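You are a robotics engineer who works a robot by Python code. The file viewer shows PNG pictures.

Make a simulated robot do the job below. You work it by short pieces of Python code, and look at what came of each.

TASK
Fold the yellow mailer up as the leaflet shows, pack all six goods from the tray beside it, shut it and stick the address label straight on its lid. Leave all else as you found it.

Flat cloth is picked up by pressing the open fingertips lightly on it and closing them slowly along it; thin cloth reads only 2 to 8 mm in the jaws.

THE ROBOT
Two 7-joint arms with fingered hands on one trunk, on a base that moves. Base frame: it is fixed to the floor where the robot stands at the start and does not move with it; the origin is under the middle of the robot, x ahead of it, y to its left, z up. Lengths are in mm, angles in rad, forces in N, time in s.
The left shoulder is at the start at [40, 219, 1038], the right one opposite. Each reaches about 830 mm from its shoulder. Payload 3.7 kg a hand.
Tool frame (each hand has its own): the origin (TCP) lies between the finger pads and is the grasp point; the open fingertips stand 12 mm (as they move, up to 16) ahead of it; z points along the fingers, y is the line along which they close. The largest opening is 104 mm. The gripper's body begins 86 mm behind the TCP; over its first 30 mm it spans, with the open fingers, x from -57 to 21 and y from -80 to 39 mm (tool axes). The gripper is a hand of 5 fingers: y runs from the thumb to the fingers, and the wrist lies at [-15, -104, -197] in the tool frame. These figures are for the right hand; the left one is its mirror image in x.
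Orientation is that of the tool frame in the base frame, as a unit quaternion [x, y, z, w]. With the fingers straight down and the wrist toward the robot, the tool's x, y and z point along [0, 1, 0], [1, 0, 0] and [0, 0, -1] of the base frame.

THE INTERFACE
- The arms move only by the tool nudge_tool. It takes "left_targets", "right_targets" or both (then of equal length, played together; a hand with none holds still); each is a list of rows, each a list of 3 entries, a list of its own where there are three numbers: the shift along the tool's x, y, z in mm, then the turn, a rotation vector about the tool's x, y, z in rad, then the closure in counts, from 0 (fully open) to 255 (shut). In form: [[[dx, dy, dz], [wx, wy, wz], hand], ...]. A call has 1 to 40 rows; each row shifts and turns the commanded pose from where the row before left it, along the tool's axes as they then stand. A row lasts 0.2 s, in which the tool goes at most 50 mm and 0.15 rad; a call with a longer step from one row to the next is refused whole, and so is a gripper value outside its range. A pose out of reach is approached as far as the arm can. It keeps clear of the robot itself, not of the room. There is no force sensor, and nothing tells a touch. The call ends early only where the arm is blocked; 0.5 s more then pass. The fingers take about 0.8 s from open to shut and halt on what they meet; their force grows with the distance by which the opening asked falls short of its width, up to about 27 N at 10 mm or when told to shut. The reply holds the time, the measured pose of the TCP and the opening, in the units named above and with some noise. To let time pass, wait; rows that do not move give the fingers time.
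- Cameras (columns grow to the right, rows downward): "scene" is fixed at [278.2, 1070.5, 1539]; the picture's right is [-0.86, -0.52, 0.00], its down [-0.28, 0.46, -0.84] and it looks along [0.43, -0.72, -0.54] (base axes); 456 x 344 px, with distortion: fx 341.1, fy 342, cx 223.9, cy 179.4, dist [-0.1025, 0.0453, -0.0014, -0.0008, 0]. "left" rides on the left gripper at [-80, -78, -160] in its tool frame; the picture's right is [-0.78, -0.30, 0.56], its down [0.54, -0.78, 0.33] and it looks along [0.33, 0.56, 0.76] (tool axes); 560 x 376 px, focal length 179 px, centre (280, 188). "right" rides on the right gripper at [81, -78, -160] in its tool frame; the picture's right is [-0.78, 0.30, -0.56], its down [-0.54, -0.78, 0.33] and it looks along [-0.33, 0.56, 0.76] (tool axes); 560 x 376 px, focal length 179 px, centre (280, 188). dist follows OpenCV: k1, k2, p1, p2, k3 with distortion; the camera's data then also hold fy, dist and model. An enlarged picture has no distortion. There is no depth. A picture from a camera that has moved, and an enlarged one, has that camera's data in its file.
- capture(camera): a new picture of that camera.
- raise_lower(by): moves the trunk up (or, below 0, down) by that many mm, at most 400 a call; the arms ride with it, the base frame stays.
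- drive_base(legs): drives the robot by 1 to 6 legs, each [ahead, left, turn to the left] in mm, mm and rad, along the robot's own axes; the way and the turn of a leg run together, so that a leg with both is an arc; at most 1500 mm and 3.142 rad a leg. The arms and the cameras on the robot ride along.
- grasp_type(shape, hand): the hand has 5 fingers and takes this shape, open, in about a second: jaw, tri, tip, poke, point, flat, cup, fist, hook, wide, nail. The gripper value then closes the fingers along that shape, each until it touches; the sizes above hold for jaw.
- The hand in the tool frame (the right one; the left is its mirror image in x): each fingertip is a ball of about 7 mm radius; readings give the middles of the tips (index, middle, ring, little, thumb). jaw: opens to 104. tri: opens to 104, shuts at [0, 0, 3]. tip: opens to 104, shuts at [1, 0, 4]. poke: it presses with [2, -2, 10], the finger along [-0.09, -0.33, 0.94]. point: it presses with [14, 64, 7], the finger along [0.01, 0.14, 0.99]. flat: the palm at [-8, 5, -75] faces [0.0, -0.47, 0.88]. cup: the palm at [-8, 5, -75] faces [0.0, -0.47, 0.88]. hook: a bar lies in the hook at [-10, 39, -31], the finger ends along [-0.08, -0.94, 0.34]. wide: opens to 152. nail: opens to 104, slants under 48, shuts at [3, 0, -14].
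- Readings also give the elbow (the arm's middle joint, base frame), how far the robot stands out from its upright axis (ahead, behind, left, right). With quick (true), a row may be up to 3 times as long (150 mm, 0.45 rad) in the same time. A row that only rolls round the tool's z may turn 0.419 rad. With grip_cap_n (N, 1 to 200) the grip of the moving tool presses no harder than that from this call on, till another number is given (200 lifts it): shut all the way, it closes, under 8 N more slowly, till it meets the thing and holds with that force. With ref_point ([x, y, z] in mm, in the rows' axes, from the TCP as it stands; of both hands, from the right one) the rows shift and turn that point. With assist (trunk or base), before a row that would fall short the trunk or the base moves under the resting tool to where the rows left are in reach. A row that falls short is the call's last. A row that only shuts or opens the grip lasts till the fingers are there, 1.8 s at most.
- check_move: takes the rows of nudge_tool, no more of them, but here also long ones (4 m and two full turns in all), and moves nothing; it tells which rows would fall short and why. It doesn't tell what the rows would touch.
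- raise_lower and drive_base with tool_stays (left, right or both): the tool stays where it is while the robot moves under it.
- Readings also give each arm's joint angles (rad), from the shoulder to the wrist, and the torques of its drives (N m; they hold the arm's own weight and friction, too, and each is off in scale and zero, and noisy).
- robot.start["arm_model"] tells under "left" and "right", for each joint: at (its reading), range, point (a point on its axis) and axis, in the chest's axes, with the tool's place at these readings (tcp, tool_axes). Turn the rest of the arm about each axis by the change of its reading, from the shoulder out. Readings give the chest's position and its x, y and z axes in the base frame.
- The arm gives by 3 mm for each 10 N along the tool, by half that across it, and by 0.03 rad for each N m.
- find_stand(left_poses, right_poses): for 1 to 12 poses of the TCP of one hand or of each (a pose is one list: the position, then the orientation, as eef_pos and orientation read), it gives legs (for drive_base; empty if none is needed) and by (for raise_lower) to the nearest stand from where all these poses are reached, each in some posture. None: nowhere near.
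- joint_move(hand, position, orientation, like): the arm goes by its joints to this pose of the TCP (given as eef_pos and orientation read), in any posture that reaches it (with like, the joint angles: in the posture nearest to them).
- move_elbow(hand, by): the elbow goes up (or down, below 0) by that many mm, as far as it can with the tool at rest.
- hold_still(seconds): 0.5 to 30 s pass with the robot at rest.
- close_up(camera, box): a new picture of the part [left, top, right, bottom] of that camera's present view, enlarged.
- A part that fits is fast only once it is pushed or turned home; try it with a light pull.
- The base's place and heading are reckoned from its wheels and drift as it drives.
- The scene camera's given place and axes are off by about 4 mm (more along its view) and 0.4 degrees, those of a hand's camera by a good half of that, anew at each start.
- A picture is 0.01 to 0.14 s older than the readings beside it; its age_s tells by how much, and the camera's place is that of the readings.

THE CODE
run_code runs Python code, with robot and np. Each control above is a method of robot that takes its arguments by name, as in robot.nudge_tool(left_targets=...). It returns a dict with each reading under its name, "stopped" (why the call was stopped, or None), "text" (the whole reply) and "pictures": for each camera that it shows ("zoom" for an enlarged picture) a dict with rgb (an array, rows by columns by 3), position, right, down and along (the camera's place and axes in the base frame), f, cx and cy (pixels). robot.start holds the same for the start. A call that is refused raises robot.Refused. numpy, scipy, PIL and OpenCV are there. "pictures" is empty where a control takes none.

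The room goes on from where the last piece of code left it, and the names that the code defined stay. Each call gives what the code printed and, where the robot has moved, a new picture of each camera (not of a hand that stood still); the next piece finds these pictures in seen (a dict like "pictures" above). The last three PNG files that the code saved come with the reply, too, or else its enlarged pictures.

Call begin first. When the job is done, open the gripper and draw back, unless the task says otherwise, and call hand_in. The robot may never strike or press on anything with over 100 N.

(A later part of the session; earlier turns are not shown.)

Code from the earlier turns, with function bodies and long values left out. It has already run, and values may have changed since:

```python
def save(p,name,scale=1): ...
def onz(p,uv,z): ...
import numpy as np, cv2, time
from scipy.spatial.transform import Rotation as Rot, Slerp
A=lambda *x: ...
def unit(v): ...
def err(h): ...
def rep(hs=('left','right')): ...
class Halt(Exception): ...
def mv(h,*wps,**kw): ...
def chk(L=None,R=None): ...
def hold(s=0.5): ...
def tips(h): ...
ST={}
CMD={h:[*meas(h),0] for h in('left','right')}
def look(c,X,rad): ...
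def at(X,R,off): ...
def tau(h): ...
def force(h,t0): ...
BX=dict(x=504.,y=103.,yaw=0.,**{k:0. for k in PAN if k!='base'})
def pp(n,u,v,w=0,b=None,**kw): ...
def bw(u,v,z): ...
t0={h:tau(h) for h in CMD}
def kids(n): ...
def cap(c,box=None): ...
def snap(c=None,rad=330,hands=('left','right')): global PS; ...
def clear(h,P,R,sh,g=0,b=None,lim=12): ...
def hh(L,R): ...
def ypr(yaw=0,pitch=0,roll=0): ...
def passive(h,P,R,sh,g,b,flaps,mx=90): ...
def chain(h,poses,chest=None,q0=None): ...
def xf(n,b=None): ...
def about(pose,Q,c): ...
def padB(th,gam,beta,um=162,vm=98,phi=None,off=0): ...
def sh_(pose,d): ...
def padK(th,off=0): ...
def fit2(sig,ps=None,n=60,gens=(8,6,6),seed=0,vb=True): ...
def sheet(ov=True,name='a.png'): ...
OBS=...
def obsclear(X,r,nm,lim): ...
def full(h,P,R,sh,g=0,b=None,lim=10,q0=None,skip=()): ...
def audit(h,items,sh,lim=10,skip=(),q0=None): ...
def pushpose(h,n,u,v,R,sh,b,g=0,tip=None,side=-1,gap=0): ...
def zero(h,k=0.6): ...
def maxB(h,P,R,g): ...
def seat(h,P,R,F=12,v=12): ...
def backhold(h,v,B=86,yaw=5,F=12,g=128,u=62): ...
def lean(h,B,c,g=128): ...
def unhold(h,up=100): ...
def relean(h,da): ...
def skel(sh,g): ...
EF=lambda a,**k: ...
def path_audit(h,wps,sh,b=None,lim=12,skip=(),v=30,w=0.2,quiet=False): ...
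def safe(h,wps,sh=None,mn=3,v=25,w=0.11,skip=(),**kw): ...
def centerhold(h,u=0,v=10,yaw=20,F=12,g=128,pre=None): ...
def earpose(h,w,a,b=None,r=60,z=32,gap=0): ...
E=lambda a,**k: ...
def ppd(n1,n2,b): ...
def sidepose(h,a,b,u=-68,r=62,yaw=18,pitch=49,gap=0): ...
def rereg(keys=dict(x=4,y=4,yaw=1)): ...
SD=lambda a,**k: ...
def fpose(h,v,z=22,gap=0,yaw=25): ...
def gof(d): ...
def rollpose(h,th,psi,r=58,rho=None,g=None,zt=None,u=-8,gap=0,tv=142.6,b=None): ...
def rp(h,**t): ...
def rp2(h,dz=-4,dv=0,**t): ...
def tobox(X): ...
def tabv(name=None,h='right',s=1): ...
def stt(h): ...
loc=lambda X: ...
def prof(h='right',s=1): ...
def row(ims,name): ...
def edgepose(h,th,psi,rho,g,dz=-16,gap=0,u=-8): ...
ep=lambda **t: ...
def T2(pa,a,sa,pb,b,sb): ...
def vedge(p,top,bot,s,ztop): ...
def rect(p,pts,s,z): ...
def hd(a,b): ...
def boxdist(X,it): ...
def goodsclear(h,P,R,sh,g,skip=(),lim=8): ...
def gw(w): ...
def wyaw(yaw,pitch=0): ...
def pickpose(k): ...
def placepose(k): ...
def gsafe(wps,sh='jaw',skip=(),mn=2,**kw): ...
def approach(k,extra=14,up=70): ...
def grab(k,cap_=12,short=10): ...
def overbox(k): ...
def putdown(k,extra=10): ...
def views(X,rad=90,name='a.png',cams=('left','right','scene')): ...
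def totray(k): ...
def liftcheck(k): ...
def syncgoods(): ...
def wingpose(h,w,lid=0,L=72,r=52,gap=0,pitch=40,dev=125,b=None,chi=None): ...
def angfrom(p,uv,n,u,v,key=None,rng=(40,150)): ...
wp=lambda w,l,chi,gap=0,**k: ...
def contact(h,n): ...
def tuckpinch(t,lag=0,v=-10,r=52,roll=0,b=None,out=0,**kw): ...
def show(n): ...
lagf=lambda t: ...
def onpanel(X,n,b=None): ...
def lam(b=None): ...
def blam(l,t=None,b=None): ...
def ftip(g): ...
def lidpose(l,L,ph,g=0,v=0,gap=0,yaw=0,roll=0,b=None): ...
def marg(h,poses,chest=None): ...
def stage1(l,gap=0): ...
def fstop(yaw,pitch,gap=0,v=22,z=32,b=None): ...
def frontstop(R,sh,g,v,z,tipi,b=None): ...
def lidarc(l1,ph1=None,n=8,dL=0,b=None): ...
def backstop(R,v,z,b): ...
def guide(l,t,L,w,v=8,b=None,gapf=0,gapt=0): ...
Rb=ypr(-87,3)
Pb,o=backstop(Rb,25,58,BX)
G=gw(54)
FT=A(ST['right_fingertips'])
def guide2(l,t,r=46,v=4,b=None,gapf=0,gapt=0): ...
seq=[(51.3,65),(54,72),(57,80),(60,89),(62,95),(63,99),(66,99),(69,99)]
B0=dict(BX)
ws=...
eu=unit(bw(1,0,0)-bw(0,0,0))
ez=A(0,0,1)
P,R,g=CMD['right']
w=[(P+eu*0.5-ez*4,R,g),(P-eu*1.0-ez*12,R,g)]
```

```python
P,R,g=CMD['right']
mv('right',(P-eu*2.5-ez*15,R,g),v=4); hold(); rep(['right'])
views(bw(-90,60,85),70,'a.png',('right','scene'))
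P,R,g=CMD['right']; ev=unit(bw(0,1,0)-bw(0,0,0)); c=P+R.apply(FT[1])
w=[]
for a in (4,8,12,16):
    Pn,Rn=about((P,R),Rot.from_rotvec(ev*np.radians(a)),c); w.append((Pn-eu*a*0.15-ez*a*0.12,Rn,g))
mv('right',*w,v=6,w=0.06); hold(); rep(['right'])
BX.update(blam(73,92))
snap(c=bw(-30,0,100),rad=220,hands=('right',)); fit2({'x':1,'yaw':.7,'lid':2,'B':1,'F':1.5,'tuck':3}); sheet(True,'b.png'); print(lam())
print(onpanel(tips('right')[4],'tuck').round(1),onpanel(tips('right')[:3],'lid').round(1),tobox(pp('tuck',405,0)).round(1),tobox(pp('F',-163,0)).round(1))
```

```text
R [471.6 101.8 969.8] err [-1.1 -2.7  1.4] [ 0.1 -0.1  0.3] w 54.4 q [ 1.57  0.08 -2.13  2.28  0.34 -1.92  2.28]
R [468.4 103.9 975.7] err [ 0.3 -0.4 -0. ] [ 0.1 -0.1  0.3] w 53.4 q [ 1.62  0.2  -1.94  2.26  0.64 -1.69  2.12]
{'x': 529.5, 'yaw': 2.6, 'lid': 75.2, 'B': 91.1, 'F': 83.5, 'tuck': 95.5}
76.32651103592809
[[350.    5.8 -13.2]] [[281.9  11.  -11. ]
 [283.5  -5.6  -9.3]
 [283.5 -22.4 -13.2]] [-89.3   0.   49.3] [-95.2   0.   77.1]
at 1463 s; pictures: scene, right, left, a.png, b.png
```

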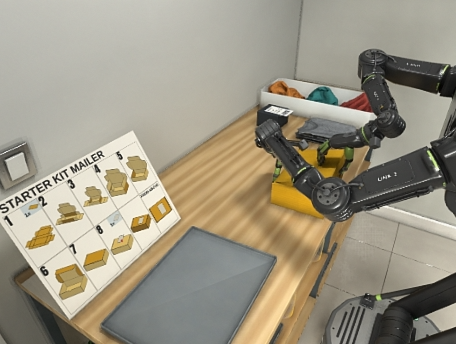

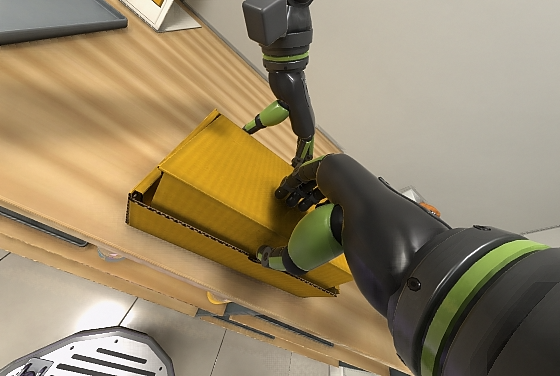

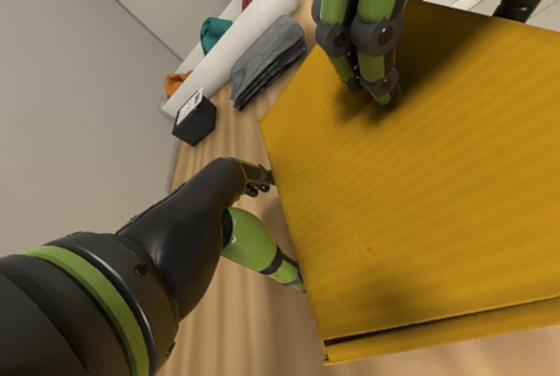

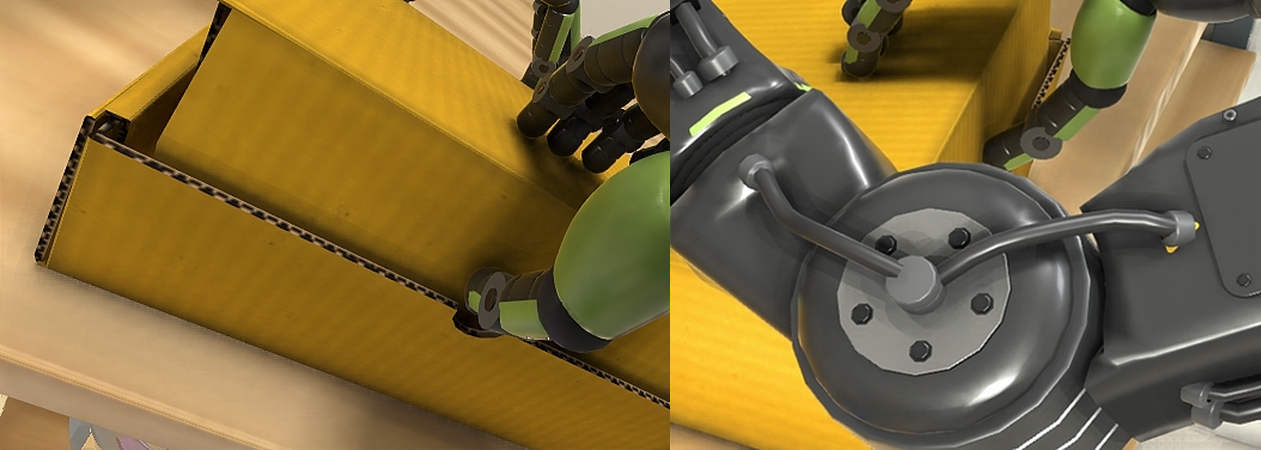

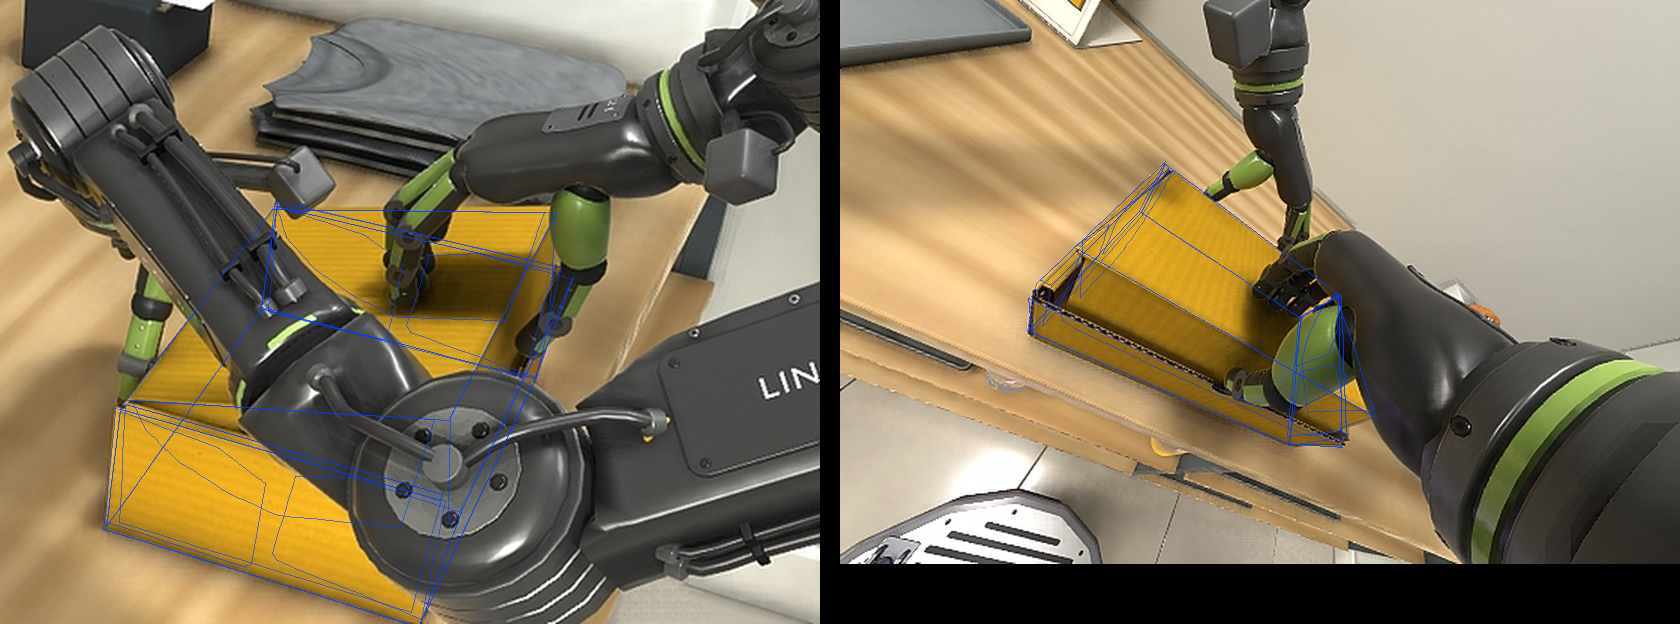

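```python
t0['right']=tau('right')
w=lidarc(88,-14,n=8)
print(chk(R=w)[:60],hh((*CMD['left'][:2],'jaw',0),(w[-1][0],w[-1][1],'jaw',G)))
for i,w_ in enumerate(w): 
    if i%2: print(clear('right',w_[0],w_[1],'jaw',G,blam(lam()+(88-lam())*(i+1)/8,92),8))
mv('right',*w,v=5,w=0.06); hold(); rep(); print(ST['right_fingertips'])
BX.update(blam(87,92))
snap(c=bw(-10,0,80),rad=220,hands=('right',)); fit2({'x':1,'yaw':.7,'lid':2,'B':1,'F':1.5}); sheet(False,'b.png'); print(lam())
print(tobox(tips('right')).round(1))
views(bw(-85,100,80),60,'a.png',('right','left'))
```

```text
every row is in reach
right fingertips at the last pose, as  (75, 'index1', 'middle1')
{'lid': (1.8, 'middle3'), 'tuck': (6.5, 'thumb3')}
{'lid': (1.7, 'middle3'), 'tuck': (7.2, 'thumb3')}
{'lid': (1.5, 'middle3')}
{'lid': (1.4, 'index3')}
L [629.2 130.9 919.5] err [-0.   0.4  0.5] [-0.3  0.  -0.1] w 96.6 q [ 0.93  0.31 -0.81  1.24  1.34 -1.33 -0.89]
R [467.5 103.6 961.5] err [ 0.9 -0.6  1.5] [-0.1 -0.   0.1] w 53.9 q [ 1.61  0.27 -1.87  2.15  0.88 -1.51  1.94]
[[6.2, 35.0, 3.4], [-10.8, 34.6, 4.5], [-27.2, 34.5, 0.7], [-43.4, 37.4, -13.4], [0.8, -34.7, 2.7]]
{'x': 529.4, 'yaw': 3.0, 'lid': 88.9, 'B': 90.9, 'F': 83.8}
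89.8585097371705
[[-26.9  10.8  95.1]
 [-27.5  -6.2  94.1]
 [-27.6 -22.6  98. ]
 [-24.1 -38.8 112. ]
 [-96.5   6.2  99.8]]
at 1468 s; pictures: scene, right, left, b.png, a.png
```

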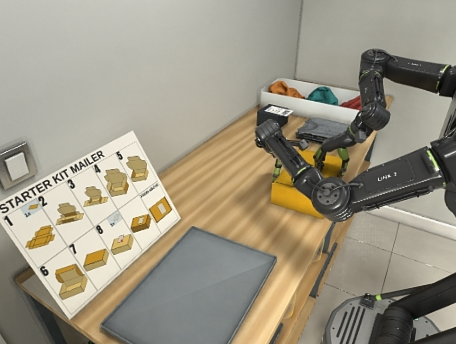

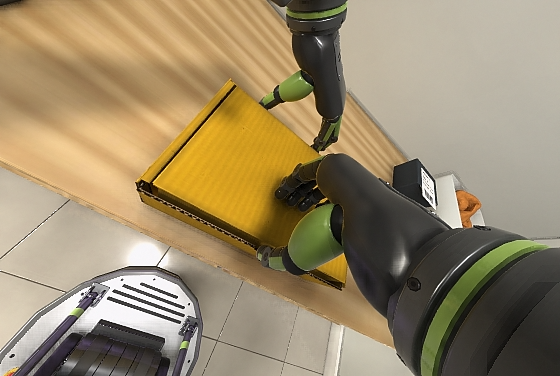

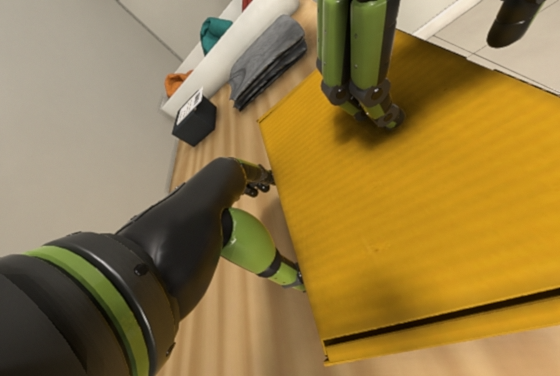

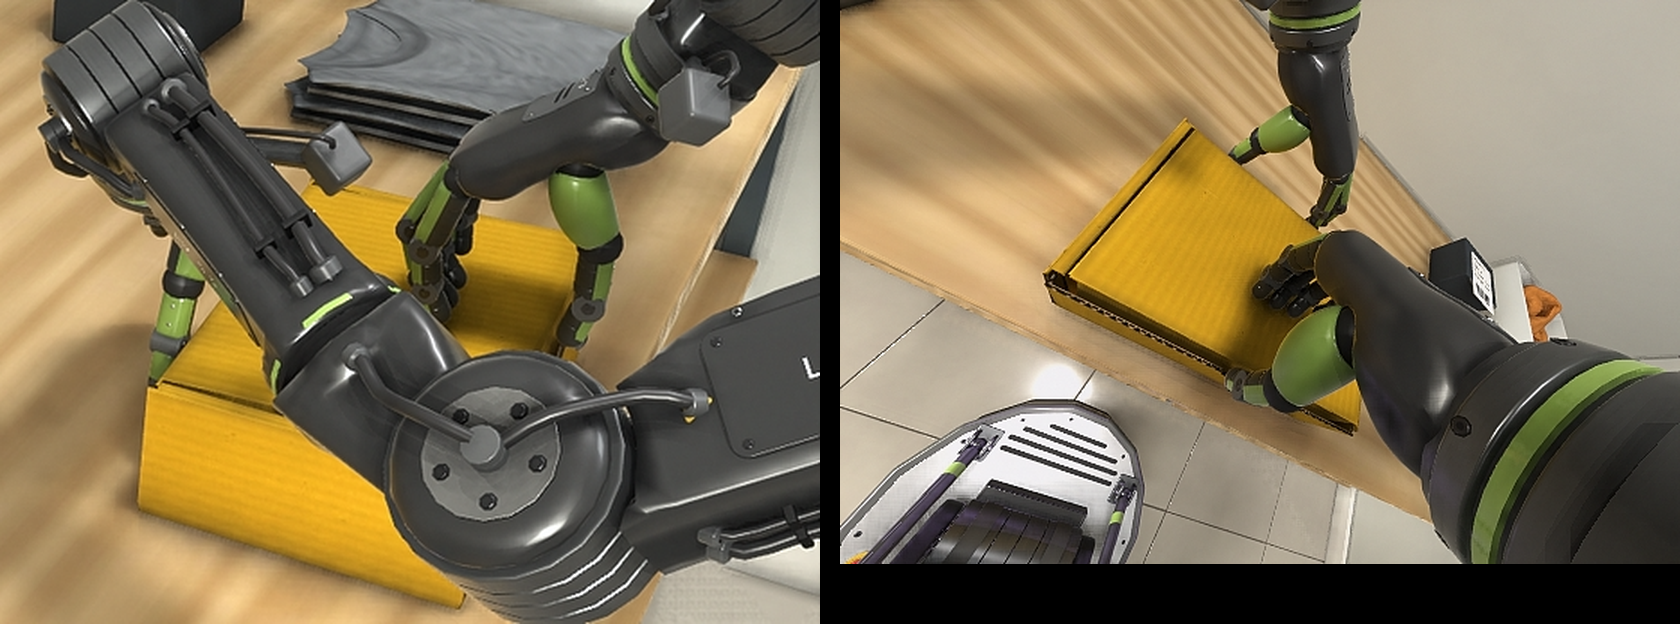

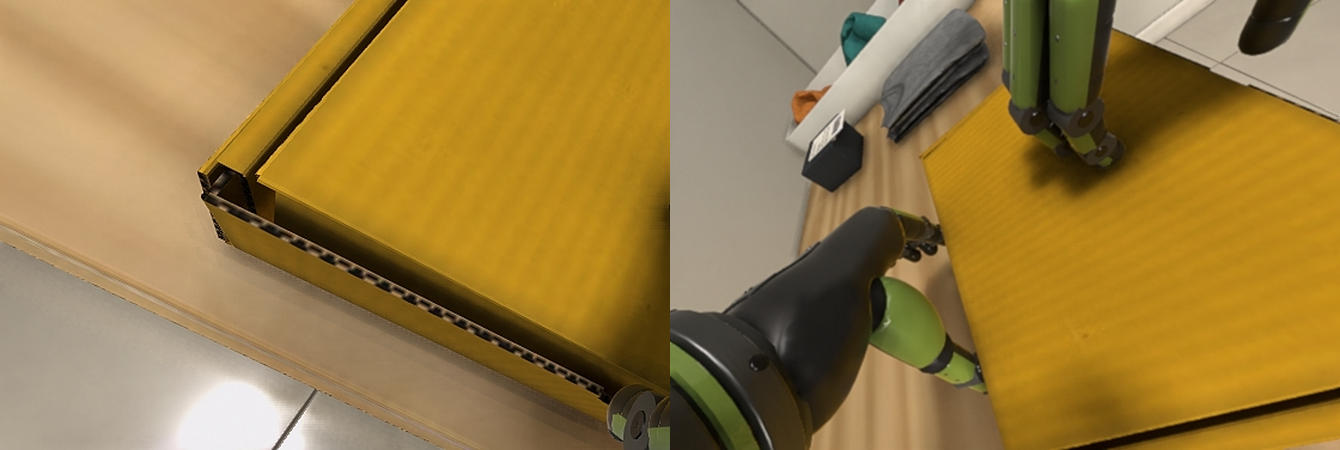

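```python
P,R,g=CMD['right']
for dz in (4,7,10):
    mv('right',(P-ez*dz,R,g),v=3); hold(); print(dz,err('right')[0].round(1),tobox(tips('right'))[:2].round(1).tolist(),force('right',t0['right']).round(1)[:3])
views(bw(-85,100,80),60,'a.png',('right','left'))
mv('right',(P+ez*45,R,g),v=8); hold(1.5)
views(bw(-85,100,80),60,'b.png',('right','left'))
```

```text
4 [ 0.2 -0.9  0.1] [[-28.5, 10.2, 90.7], [-28.3, -6.4, 88.5]] [-0.2  0.4 -4.1]
7 [ 1.6  0.3 -0.1] [[-27.2, 11.8, 87.6], [-26.8, -5.3, 85.5]] [ 0.   0.8 -5.3]
10 [ 1.2 -0.   0.8] [[-27.4, 10.9, 83.1], [-27.2, -5.6, 83.5]] [ 0.7  0.3 -1.4]
at 1479 s; pictures: scene, right, a.png, b.png
```

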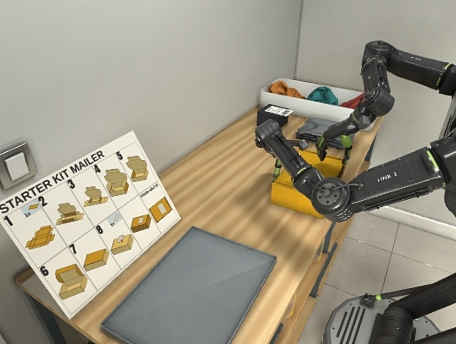

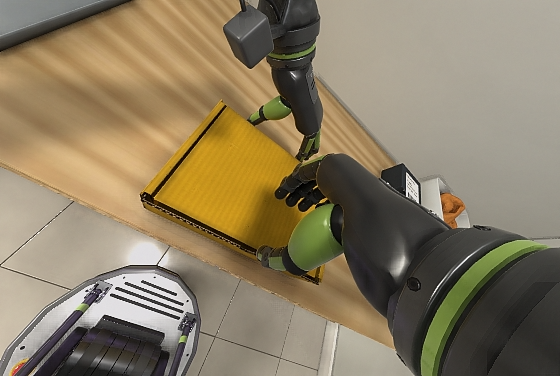

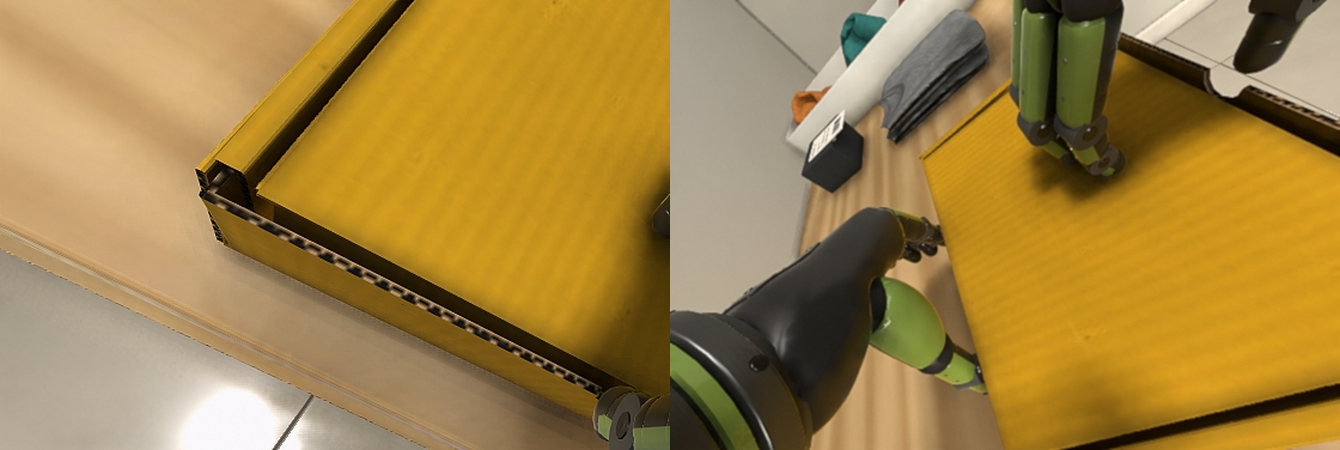

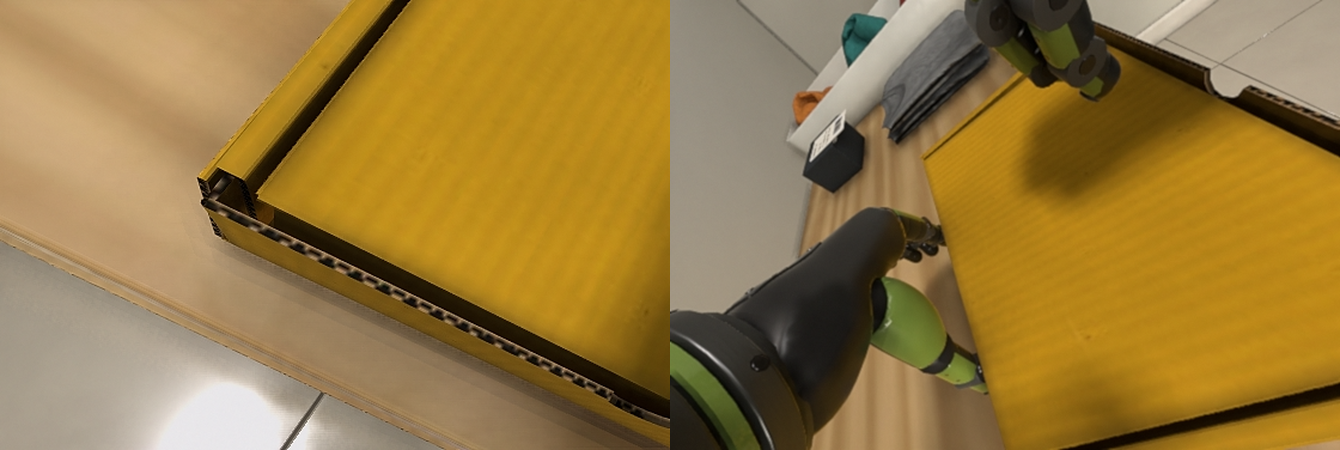

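```python
BX.update(blam(92,88)); 
snap(c=bw(-10,0,80),rad=220,hands=('right',)); fit2({'x':1,'y':1,'yaw':.7,'B':1,'F':1.5})
R=ypr(0,27); 
def thF(gap,v=-28,z=62): return at(pp('F',-86.5-z,v,-8.1-gap),R,FT[4])
wps=[(thF(20)+A(0,0,50),R,G),(thF(12),R,G),(thF(3),R,G)]
safe('right',wps,sh='jaw',mn=2,v=20); zero('right'); t0['right']=tau('right')
P=CMD['right'][0].copy()
for d in (4,7,10,12):
    mv('right',(P+eu*d,R,G),v=3); hold(); print(d,tobox(tips('right'))[4].round(1),force('right',t0['right']).round(1)[:3],err('left')[0].round(1))
views(bw(-85,100,80),60,'a.png',('right','left'))
mv('right',(P-eu*10,R,G),v=5); hold(1.0)
views(bw(-85,100,80),60,'b.png',('right','left'))
```

```text
{'x': 528.6, 'y': 101.9, 'yaw': 2.8, 'B': 90.9, 'F': 84.2}
right path: ikerr 0.001 margin 0.03 {'lid': (7, 'middle3'), 'F': (5, 'thumb3')}
4 [-101.4  -27.4   60.9] [-0.3  1.  -0.4] [-0.1  0.4  0.5]
7 [-98.1 -27.7  60.1] [-1.  -0.5  0.7] [-0.1  0.4  0.5]
10 [-95.6 -28.   59.5] [-1.9  0.6  0.1] [-0.   0.4  0.6]
12 [-93.1 -29.   58.7] [-2.7  1.1 -1.3] [0.3 0.8 0.5]
at 1495 s; pictures: scene, right, a.png, b.png
```

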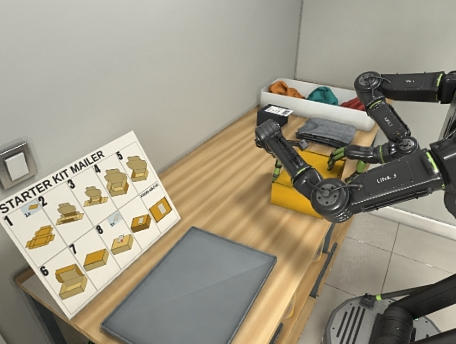

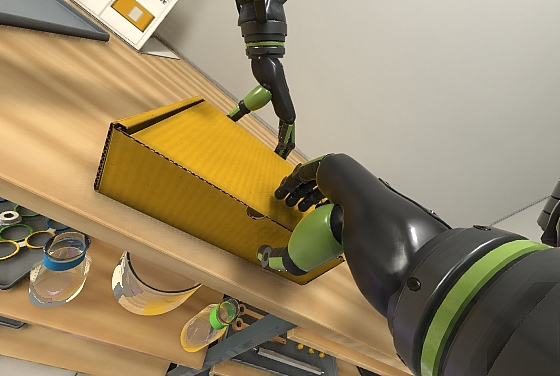

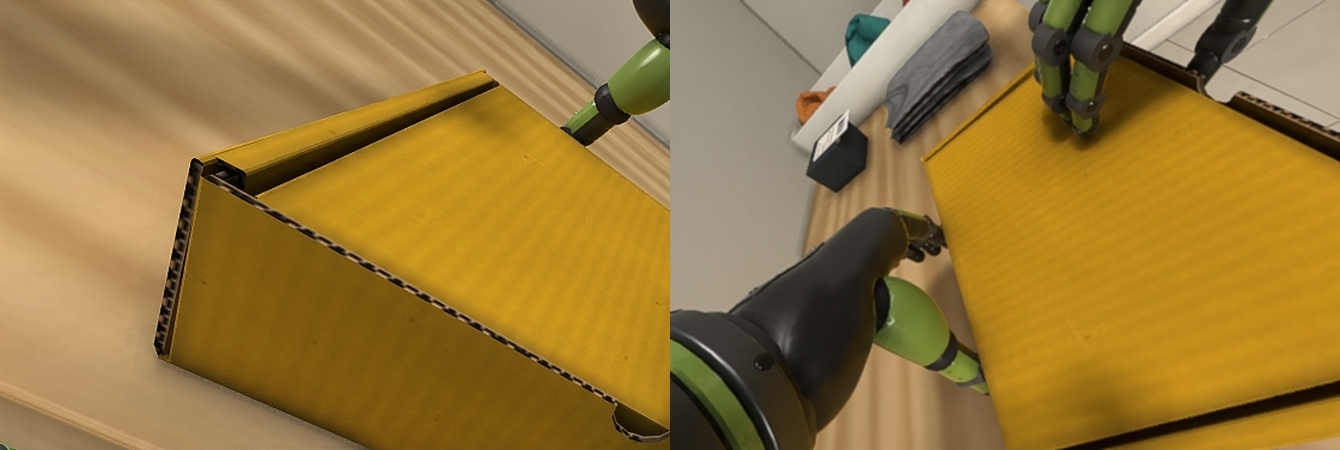

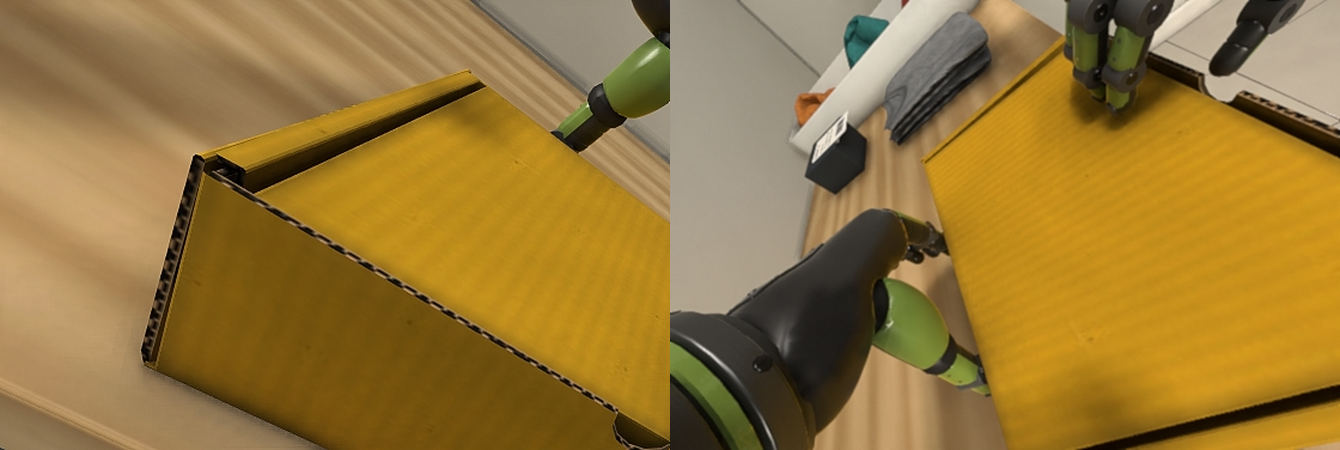

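```python
P,R,g=CMD['right']; PL,RL,_=CMD['left']
BX['F']=89.5
safe('right',[(P+A(-5,0,70),R,g),(A(470,-120,1060),ypr(10,10),0)],sh='jaw',mn=2,v=30)
safe('left',[(PL+A(15,0,0),RL,0),(PL+A(20,30,90),RL,0),(A(560,330,1060),ypr(-70,5),0)],sh='jaw',mn=-3,v=25)
zero('left'); zero('right')
snap(c=bw(0,0,60),rad=220); fit2({'x':1,'y':1,'yaw':.7,'B':1,'F':1.5,'lid':1.5}); print(lam()); sheet(True)
views(bw(0,0,60),170,'b.png')
```

```text
right path: ikerr 0.172 margin 0.03 {}
right hand would fall short: row 2 (row 2: joint 4, 6 at its end (1 is at the shoulder); short by 193.0 mm and 0.332 rad; the last pose is in reach with the trunk moved by -100.0 mm; with assist the robot looks for a place from which the rows are in reach)
right fingertips at the last pose, as now bent (base frame): [[502.0, -106.0, 1062.0], [506.0, -122.0, 1062.0], [509.0, -138.0, 1066.0], [513.0, -154.0, 1080.0], [437.0, -127.0, 1051.0]]
Traceback (most recent call last):
  File "code197", line 3, in <module>
    safe('right',[(P+A(-5,0,70),R,g),(A(470,-120,1060),ypr(10,10),0)],sh='jaw',mn=2,v=30)
    ~~~~^^^^^^^^^^^^^^^^^^^^^^^^^^^^^^^^^^^^^^^^^^^^^^^^^^^^^^^^^^^^^^^^^^^^^^^^^^^^^^^^^
Halt: reach
at 1497 s; pictures: scene, left
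```

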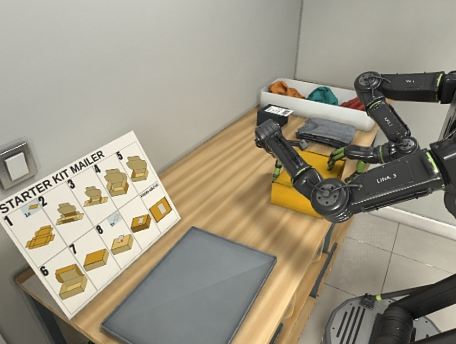

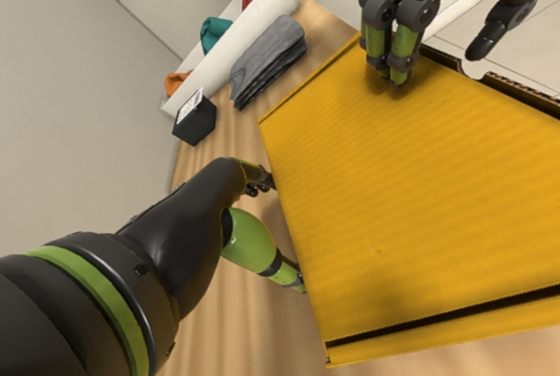

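```python
safe('left',[(PL+A(15,0,0),RL,0),(PL+A(20,30,90),RL,0),(A(560,330,1060),ypr(-70,5),0)],sh='jaw',mn=-3,v=25)
safe('right',[(P+A(0,0,50),R,g),(A(520,70,1030),ypr(0,15),0),(A(600,-110,1060),ypr(10,10),0)],sh='jaw',mn=2,v=30)
zero('left'); zero('right'); rep()
snap(c=bw(0,0,60),rad=220); fit2({'x':1,'y':1,'yaw':.7,'B':1,'F':1.5,'lid':1.5}); print(lam()); sheet(True)
views(bw(0,0,60),170,'b.png')
```

```text
left path: ikerr 0.000 margin 0.50 {}
right path: ikerr 0.001 margin 0.03 {}
L [ 557.1  330.2 1059.6] err [-1.2  0.1 -0.2] [-0.  -0.  -0.1] w 103.7 q [ 0.82  0.9  -0.45  1.78  1.61 -1.49 -0.56]
R [ 599.9 -109.  1060.3] err [-0.   0.4  0.1] [ 0.1 -0.  -0. ] w 95.8 q [ 2.03  1.03 -2.1   2.11  0.94 -0.85  1.17]
{'x': 528.6, 'y': 100.4, 'yaw': 3.0, 'B': 88.3, 'F': 88.1, 'lid': 90.6}
88.8716014242986
at 1508 s; pictures: scene, right, left, a.png, b.png
```

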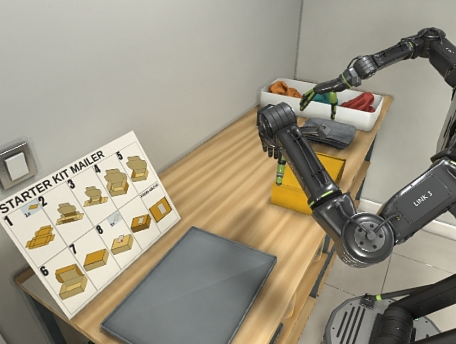

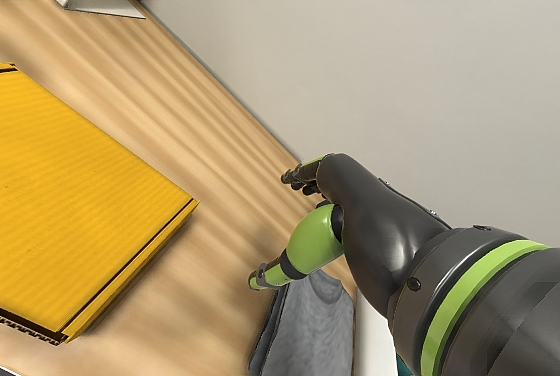

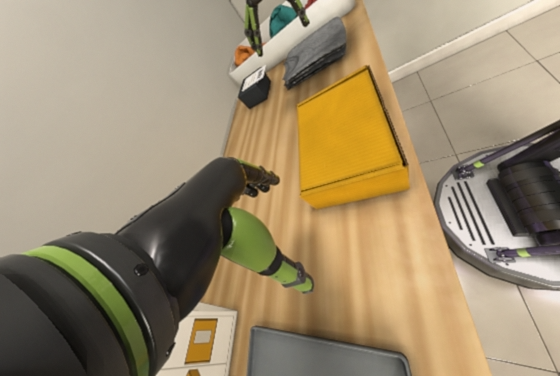

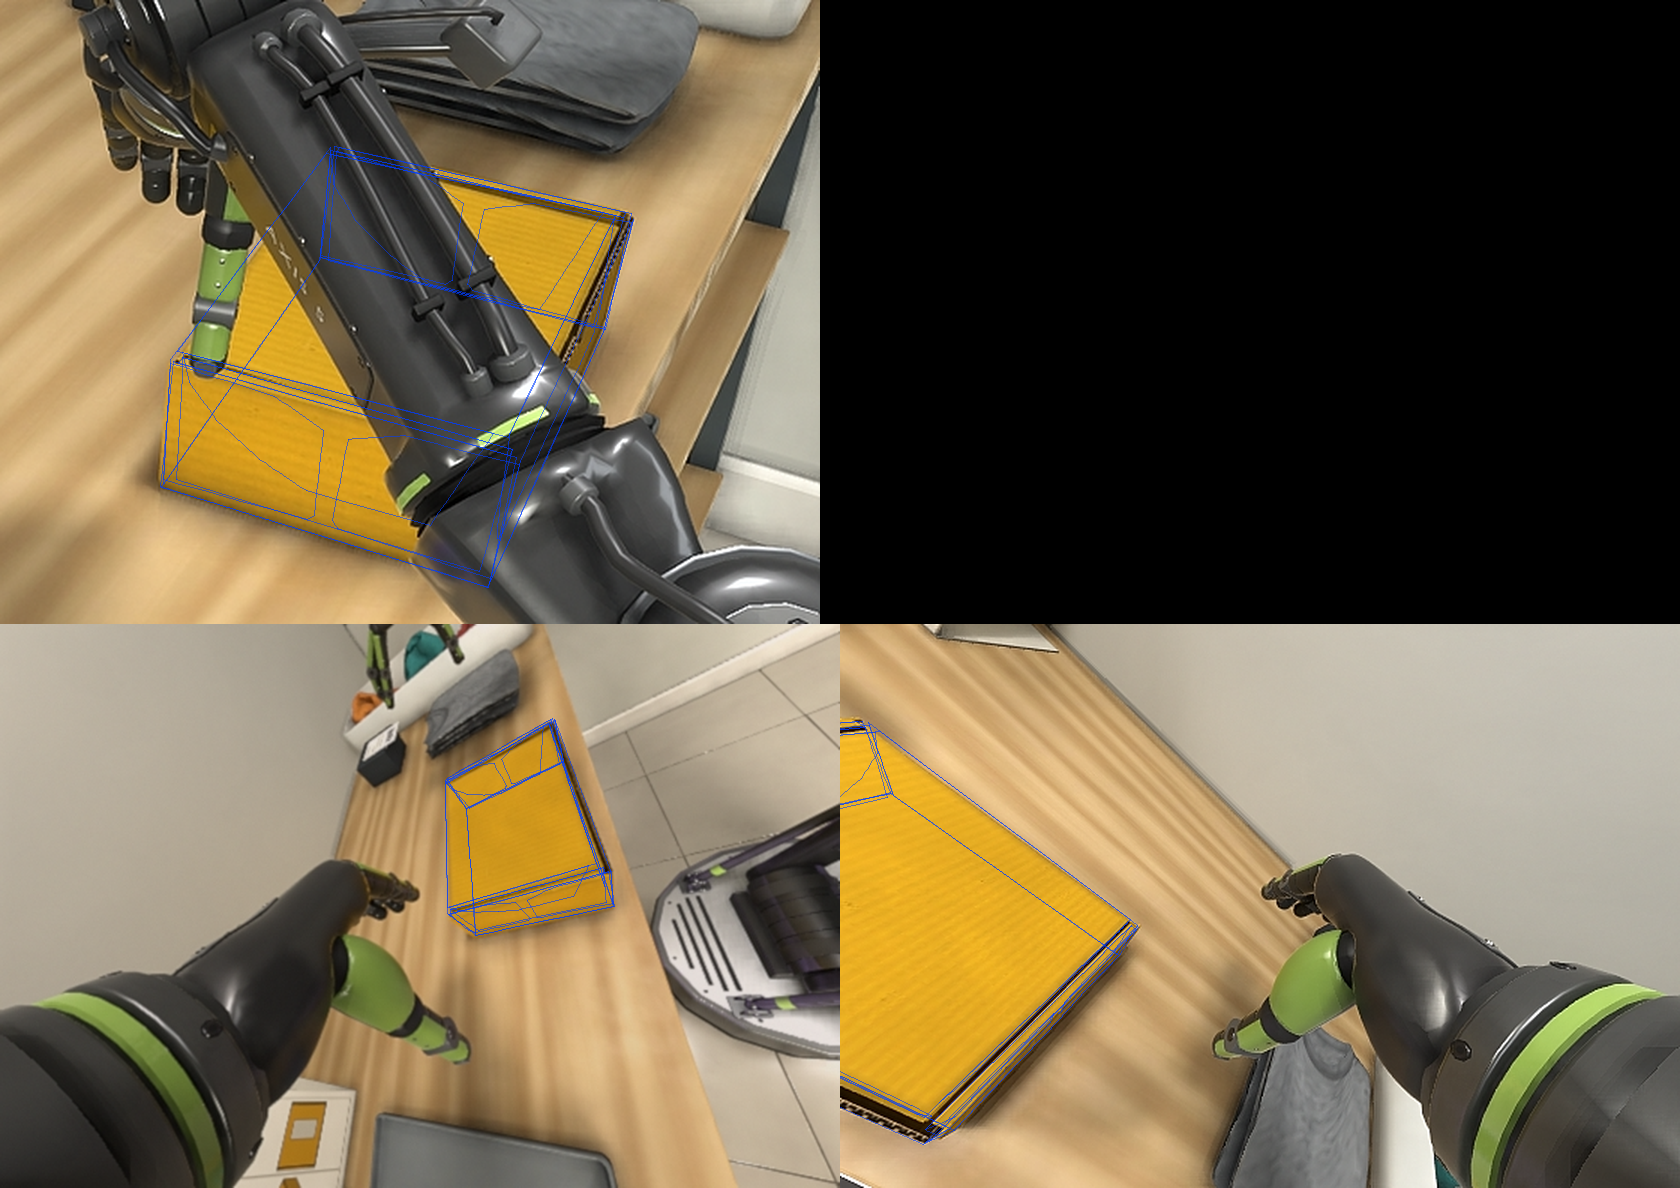

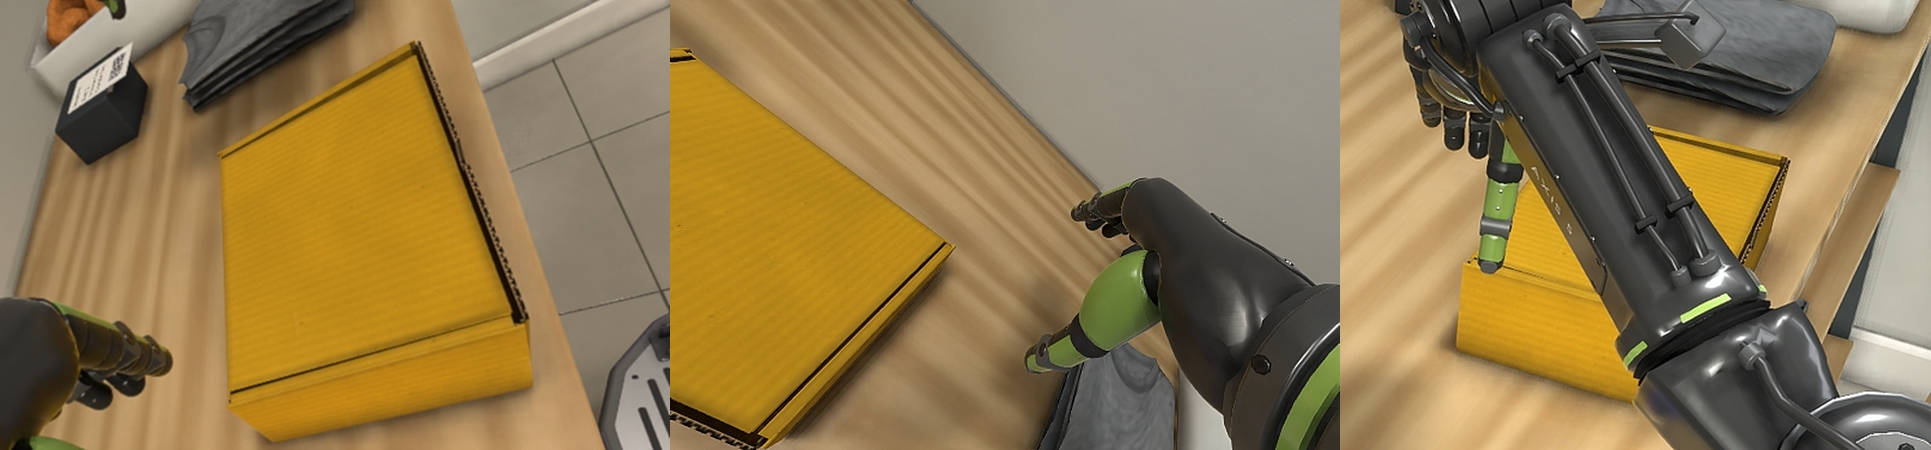

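```python
D0=A(850,-340,935)
def campose(h,C,X,pix=(190,150),yawtry=None):
    # hand poses that put camera at C with X near pixel pix; returns list over spin
    ax=np.array([[-0.78,0.30,-0.56],[-0.54,-0.78,0.33],[-0.33,0.56,0.76]]); cp=A(81,-78,-160)
    if h=='left': ax=np.array([[-0.78,-0.30,0.56],[0.54,-0.78,0.33],[0.33,0.56,0.76]]); cp=A(-80,-78,-160)
    d=unit(ax[0]*(pix[0]-280)/179+ax[1]*(pix[1]-188)/179+ax[2]); t=unit(A(X)-A(C))
    R0=Rot.align_vectors([t],[d])[0]; out=[]
    for s in range(0,360,15):
        R=Rot.from_rotvec(t*np.radians(s))*R0; out.append((A(C)-R.apply(cp),R))
    return out
def bestcam(h,C,X,pix=(190,150),sh='jaw'):
    R0=CMD[h][1]; c=sorted(campose(h,C,X,pix),key=lambda p:(p[1]*R0.inv()).magnitude())
    for P,R in c[:8]:
        q,e,m,o=full(h,P,R,sh,0,BX,25)
        if e<0.003 and m>0.08 and not o: return P,R
    print('none',[full(h,P,R,sh,0,BX,25)[1:] for P,R in c[:3]])
P,R=bestcam('right',A(640,-200,1130),D0); print(P,R.as_matrix().round(2))
safe('right',[(P,R,0)],sh='jaw',mn=15,v=35); zero('right')
DV=[look('right',D0,90)]; save(DV[0],'a.png',2)
```

```text
[ 720.497 -368.291 1071.32 ] [[ 0.25  0.95  0.16]
 [ 0.79 -0.1  -0.6 ]
 [-0.55  0.28 -0.78]]
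right path: ikerr 0.000 margin 0.30 {}
at 1513 s; pictures: scene, right, a.png
```

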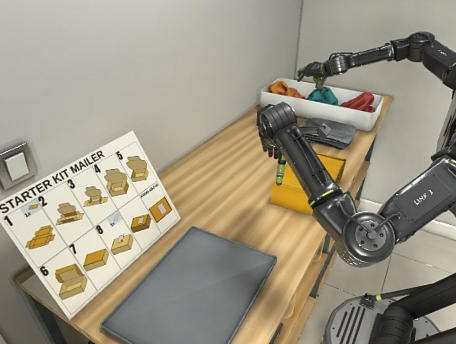

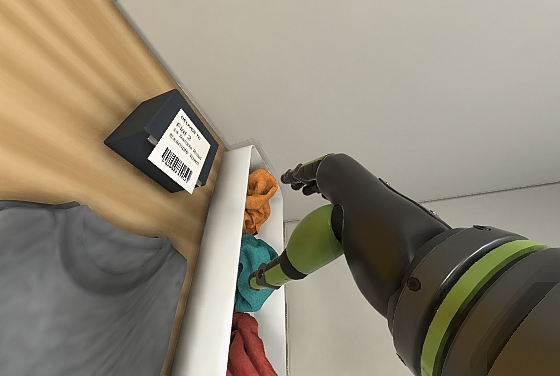

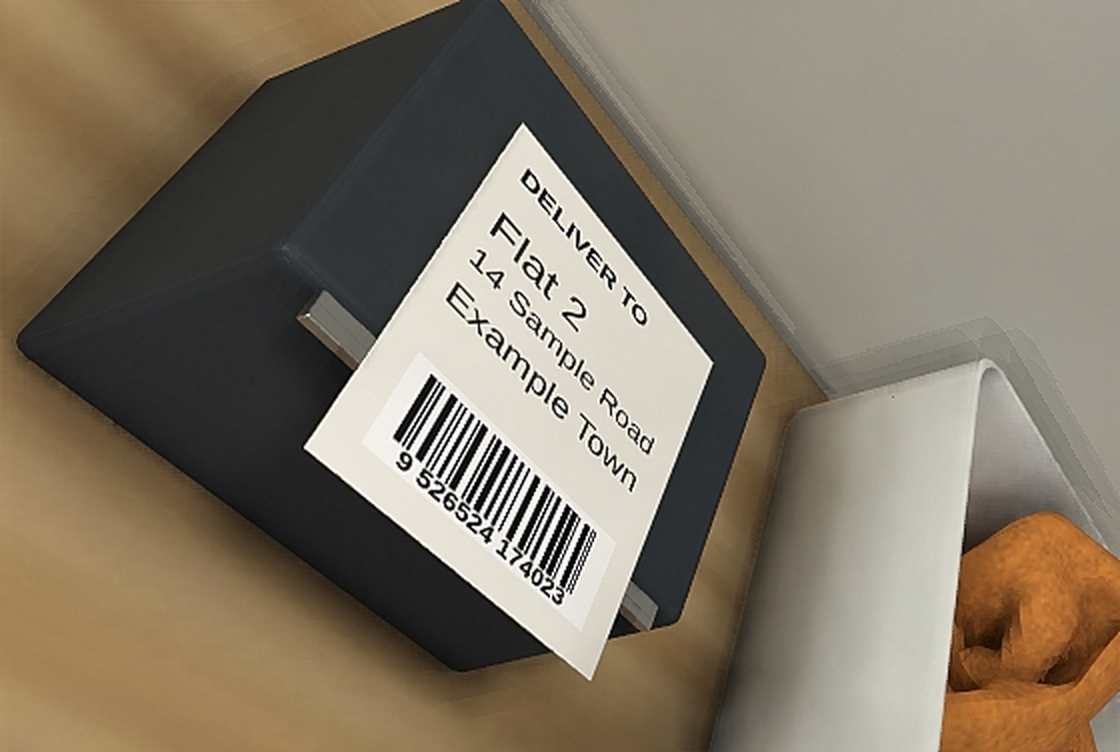

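```python
for C,nm in ((A(720,-130,1000),'b.png'),(A(730,-330,1130),'c.png')):
    r_=bestcam('right',C,D0,pix=(150,130)); print(r_ and r_[0])
    if r_:
        try:
            safe('right',[(*r_,0)],sh='jaw',mn=15,v=35); zero('right'); DV.append(look('right',D0,90)); save(DV[-1],nm,2)
        except Halt as e: print('halt',e)
print(len(DV))
```

```text
[ 732.07  -314.95  1062.393]
right path: ikerr 0.001 margin 0.29 {}
none [(0.06909935824401141, np.float64(0.03), {}), (0.17494005168883459, np.float64(0.43000000000000005), {}), (0.02645407463058131, np.float64(0.03), {'bin': (13, 'middle3')})]
None
2
at 1518 s; pictures: scene, right, b.png
```

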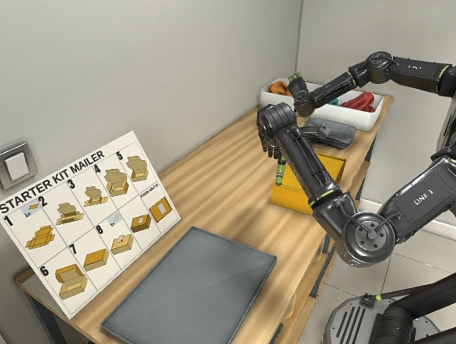

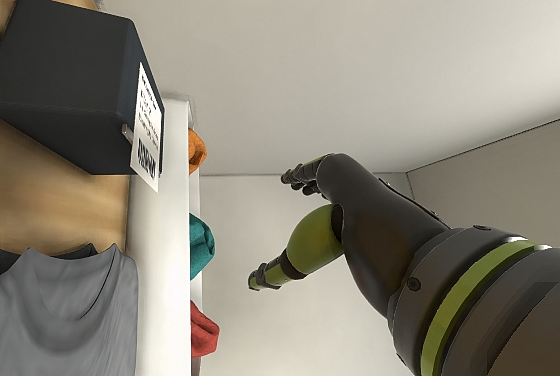

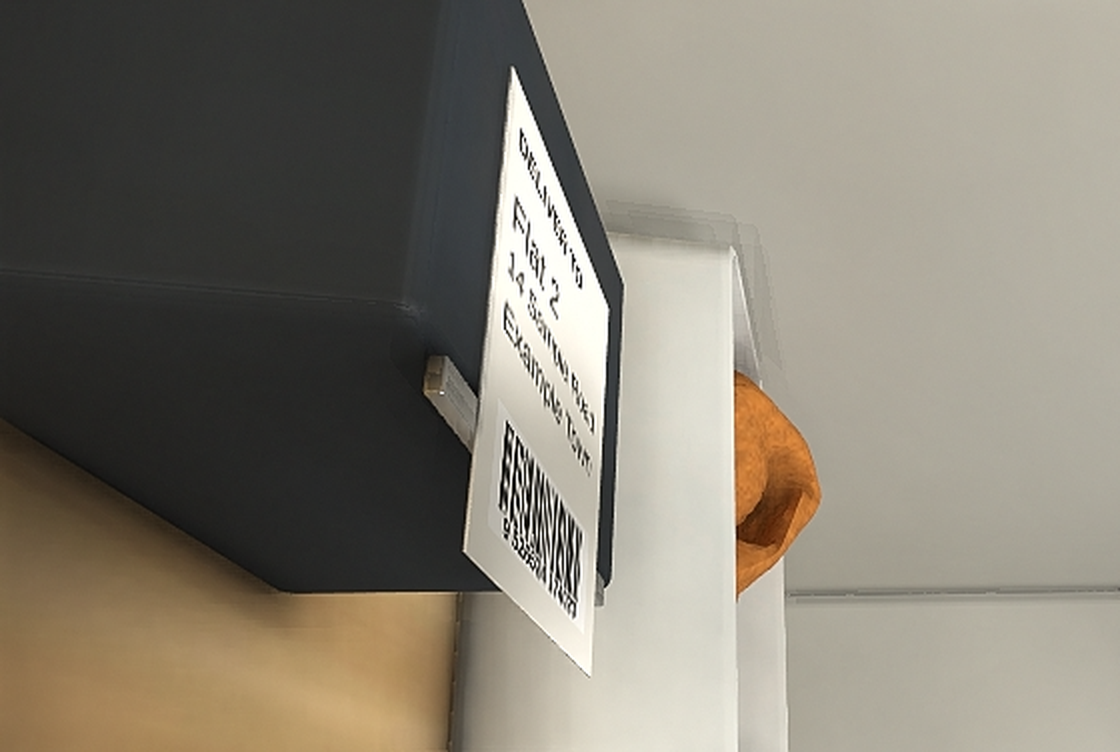

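```python
def rayp(p,uv,s=2):
    return A(p['position']),unit(A(p['right'])*(uv[0]/s-p['cx'])/p['f']+A(p['down'])*(uv[1]/s-p['cy'])/p['f']+A(p['along']))
def tri2(obs):
    M=np.zeros((3,3));v=np.zeros(3);rs=[rayp(p,uv) for p,uv in obs]
    for o,d in rs: Q=np.eye(3)-np.outer(d,d); M+=Q; v+=Q@o
    X=np.linalg.solve(M,v); return X,[round(float(np.linalg.norm(np.cross(X-o,d))),1) for o,d in rs]
pts={'labBL':((523,123),(512,66)),'labBR':((713,363),(609,310)),'labFR':((591,681),(592,678)),'labFL':((304,447),(464,552)),
'barL_front':((297,317),(434,394)),'barL_back':((323,290),(443,356)),'barR_front':((652,630),(602,606)),'dispFLtop':((287,250),(412,312)),'dispFRbot':((462,671),(287,592)),'dispBRtop':((766,358),(624,285)),'dispFRtop':((682,624),(612,585))}
LP={}
for k,(a,b) in pts.items():
    X,e=tri2([(DV[0],a),(DV[1],b)]); LP[k]=X; print(k,X.round(1),e)
for a,b in (('labBL','labBR'),('labFL','labFR'),('labBL','labFL'),('labBR','labFR')):
    d=LP[a]-LP[b]; print(a,b,np.linalg.norm(d).round(1),np.degrees(np.arctan2(d[1],d[0])).round(1))
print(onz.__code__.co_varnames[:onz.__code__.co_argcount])
```

```text
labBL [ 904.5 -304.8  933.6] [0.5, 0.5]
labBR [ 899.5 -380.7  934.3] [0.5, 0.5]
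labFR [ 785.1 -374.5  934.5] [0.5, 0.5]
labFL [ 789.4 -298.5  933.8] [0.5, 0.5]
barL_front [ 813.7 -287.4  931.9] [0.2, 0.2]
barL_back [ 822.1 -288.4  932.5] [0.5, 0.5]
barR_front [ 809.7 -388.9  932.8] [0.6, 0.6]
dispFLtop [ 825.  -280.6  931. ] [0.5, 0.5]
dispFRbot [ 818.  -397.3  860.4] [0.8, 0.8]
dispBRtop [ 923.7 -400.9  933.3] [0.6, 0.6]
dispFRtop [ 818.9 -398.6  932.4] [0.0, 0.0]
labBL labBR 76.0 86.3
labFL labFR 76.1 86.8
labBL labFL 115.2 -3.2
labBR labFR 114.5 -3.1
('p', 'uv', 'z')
at 1518 s; pictures: none, as the robot has not moved
```

```python
LY=-3.2; el=A(np.cos(np.radians(LY)),np.sin(np.radians(LY)),0); LF=(LP['labFL']+LP['labFR'])/2; LF[2]=934.0; print(LF)
OBS['disp']=((812,-402,0),(928,-280,73))
def labpose(ph,s=14,up=0,dv=0):
    R=wyaw(LY,ph); return at(LF+el*s+A(0,dv,up),R,A(0,-1,3.3)),R
for ph in (48,52,55,58):
    P,R=labpose(ph); audit('right',[(ph,P,R,220,BX),('pre',P-el*45+A(0,0,8),R,200,BX)],'jaw',lim=30)
print(chk(R=[(A(700,-330,1010),wyaw(LY,52),0),labpose(52,-35,8)+(0,),labpose(52)+(0,)])[:300])
p1=cap('right'); p2=look('scene',A(620,-340,890),170); save(p1,'a.png',2); save(p2,'b.png',2)
```

```text
[ 787.273 -336.483  934.   ]
48 OK m0.17 el0.99 disp:4(index3)
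pre OK m0.36 el1.27 shirts:20(thumb3)
52 OK m0.08 el0.96 shirts:17(fore) disp:4(index3)
pre OK m0.25 el1.24 shirts:19(thumb3)
55 OK m0.03 el0.92 shirts:5(fore) disp:5(index3)
pre OK m0.20 el1.21 shirts:13(fore)
58 OK m0.03 el0.88 shirts:-6(fore) disp:6(index3)
pre OK m0.21 el1.18 shirts:2(fore)
every row is in reach
right fingertips at the last pose, as now bent (base frame): [[838.0, -334.0, 981.0], [839.0, -351.0, 982.0], [835.0, -366.0, 984.0], [817.0, -381.0, 993.0], [765.0, -335.0, 890.0]]
at 1521 s; pictures: scene, a.png, b.png
```

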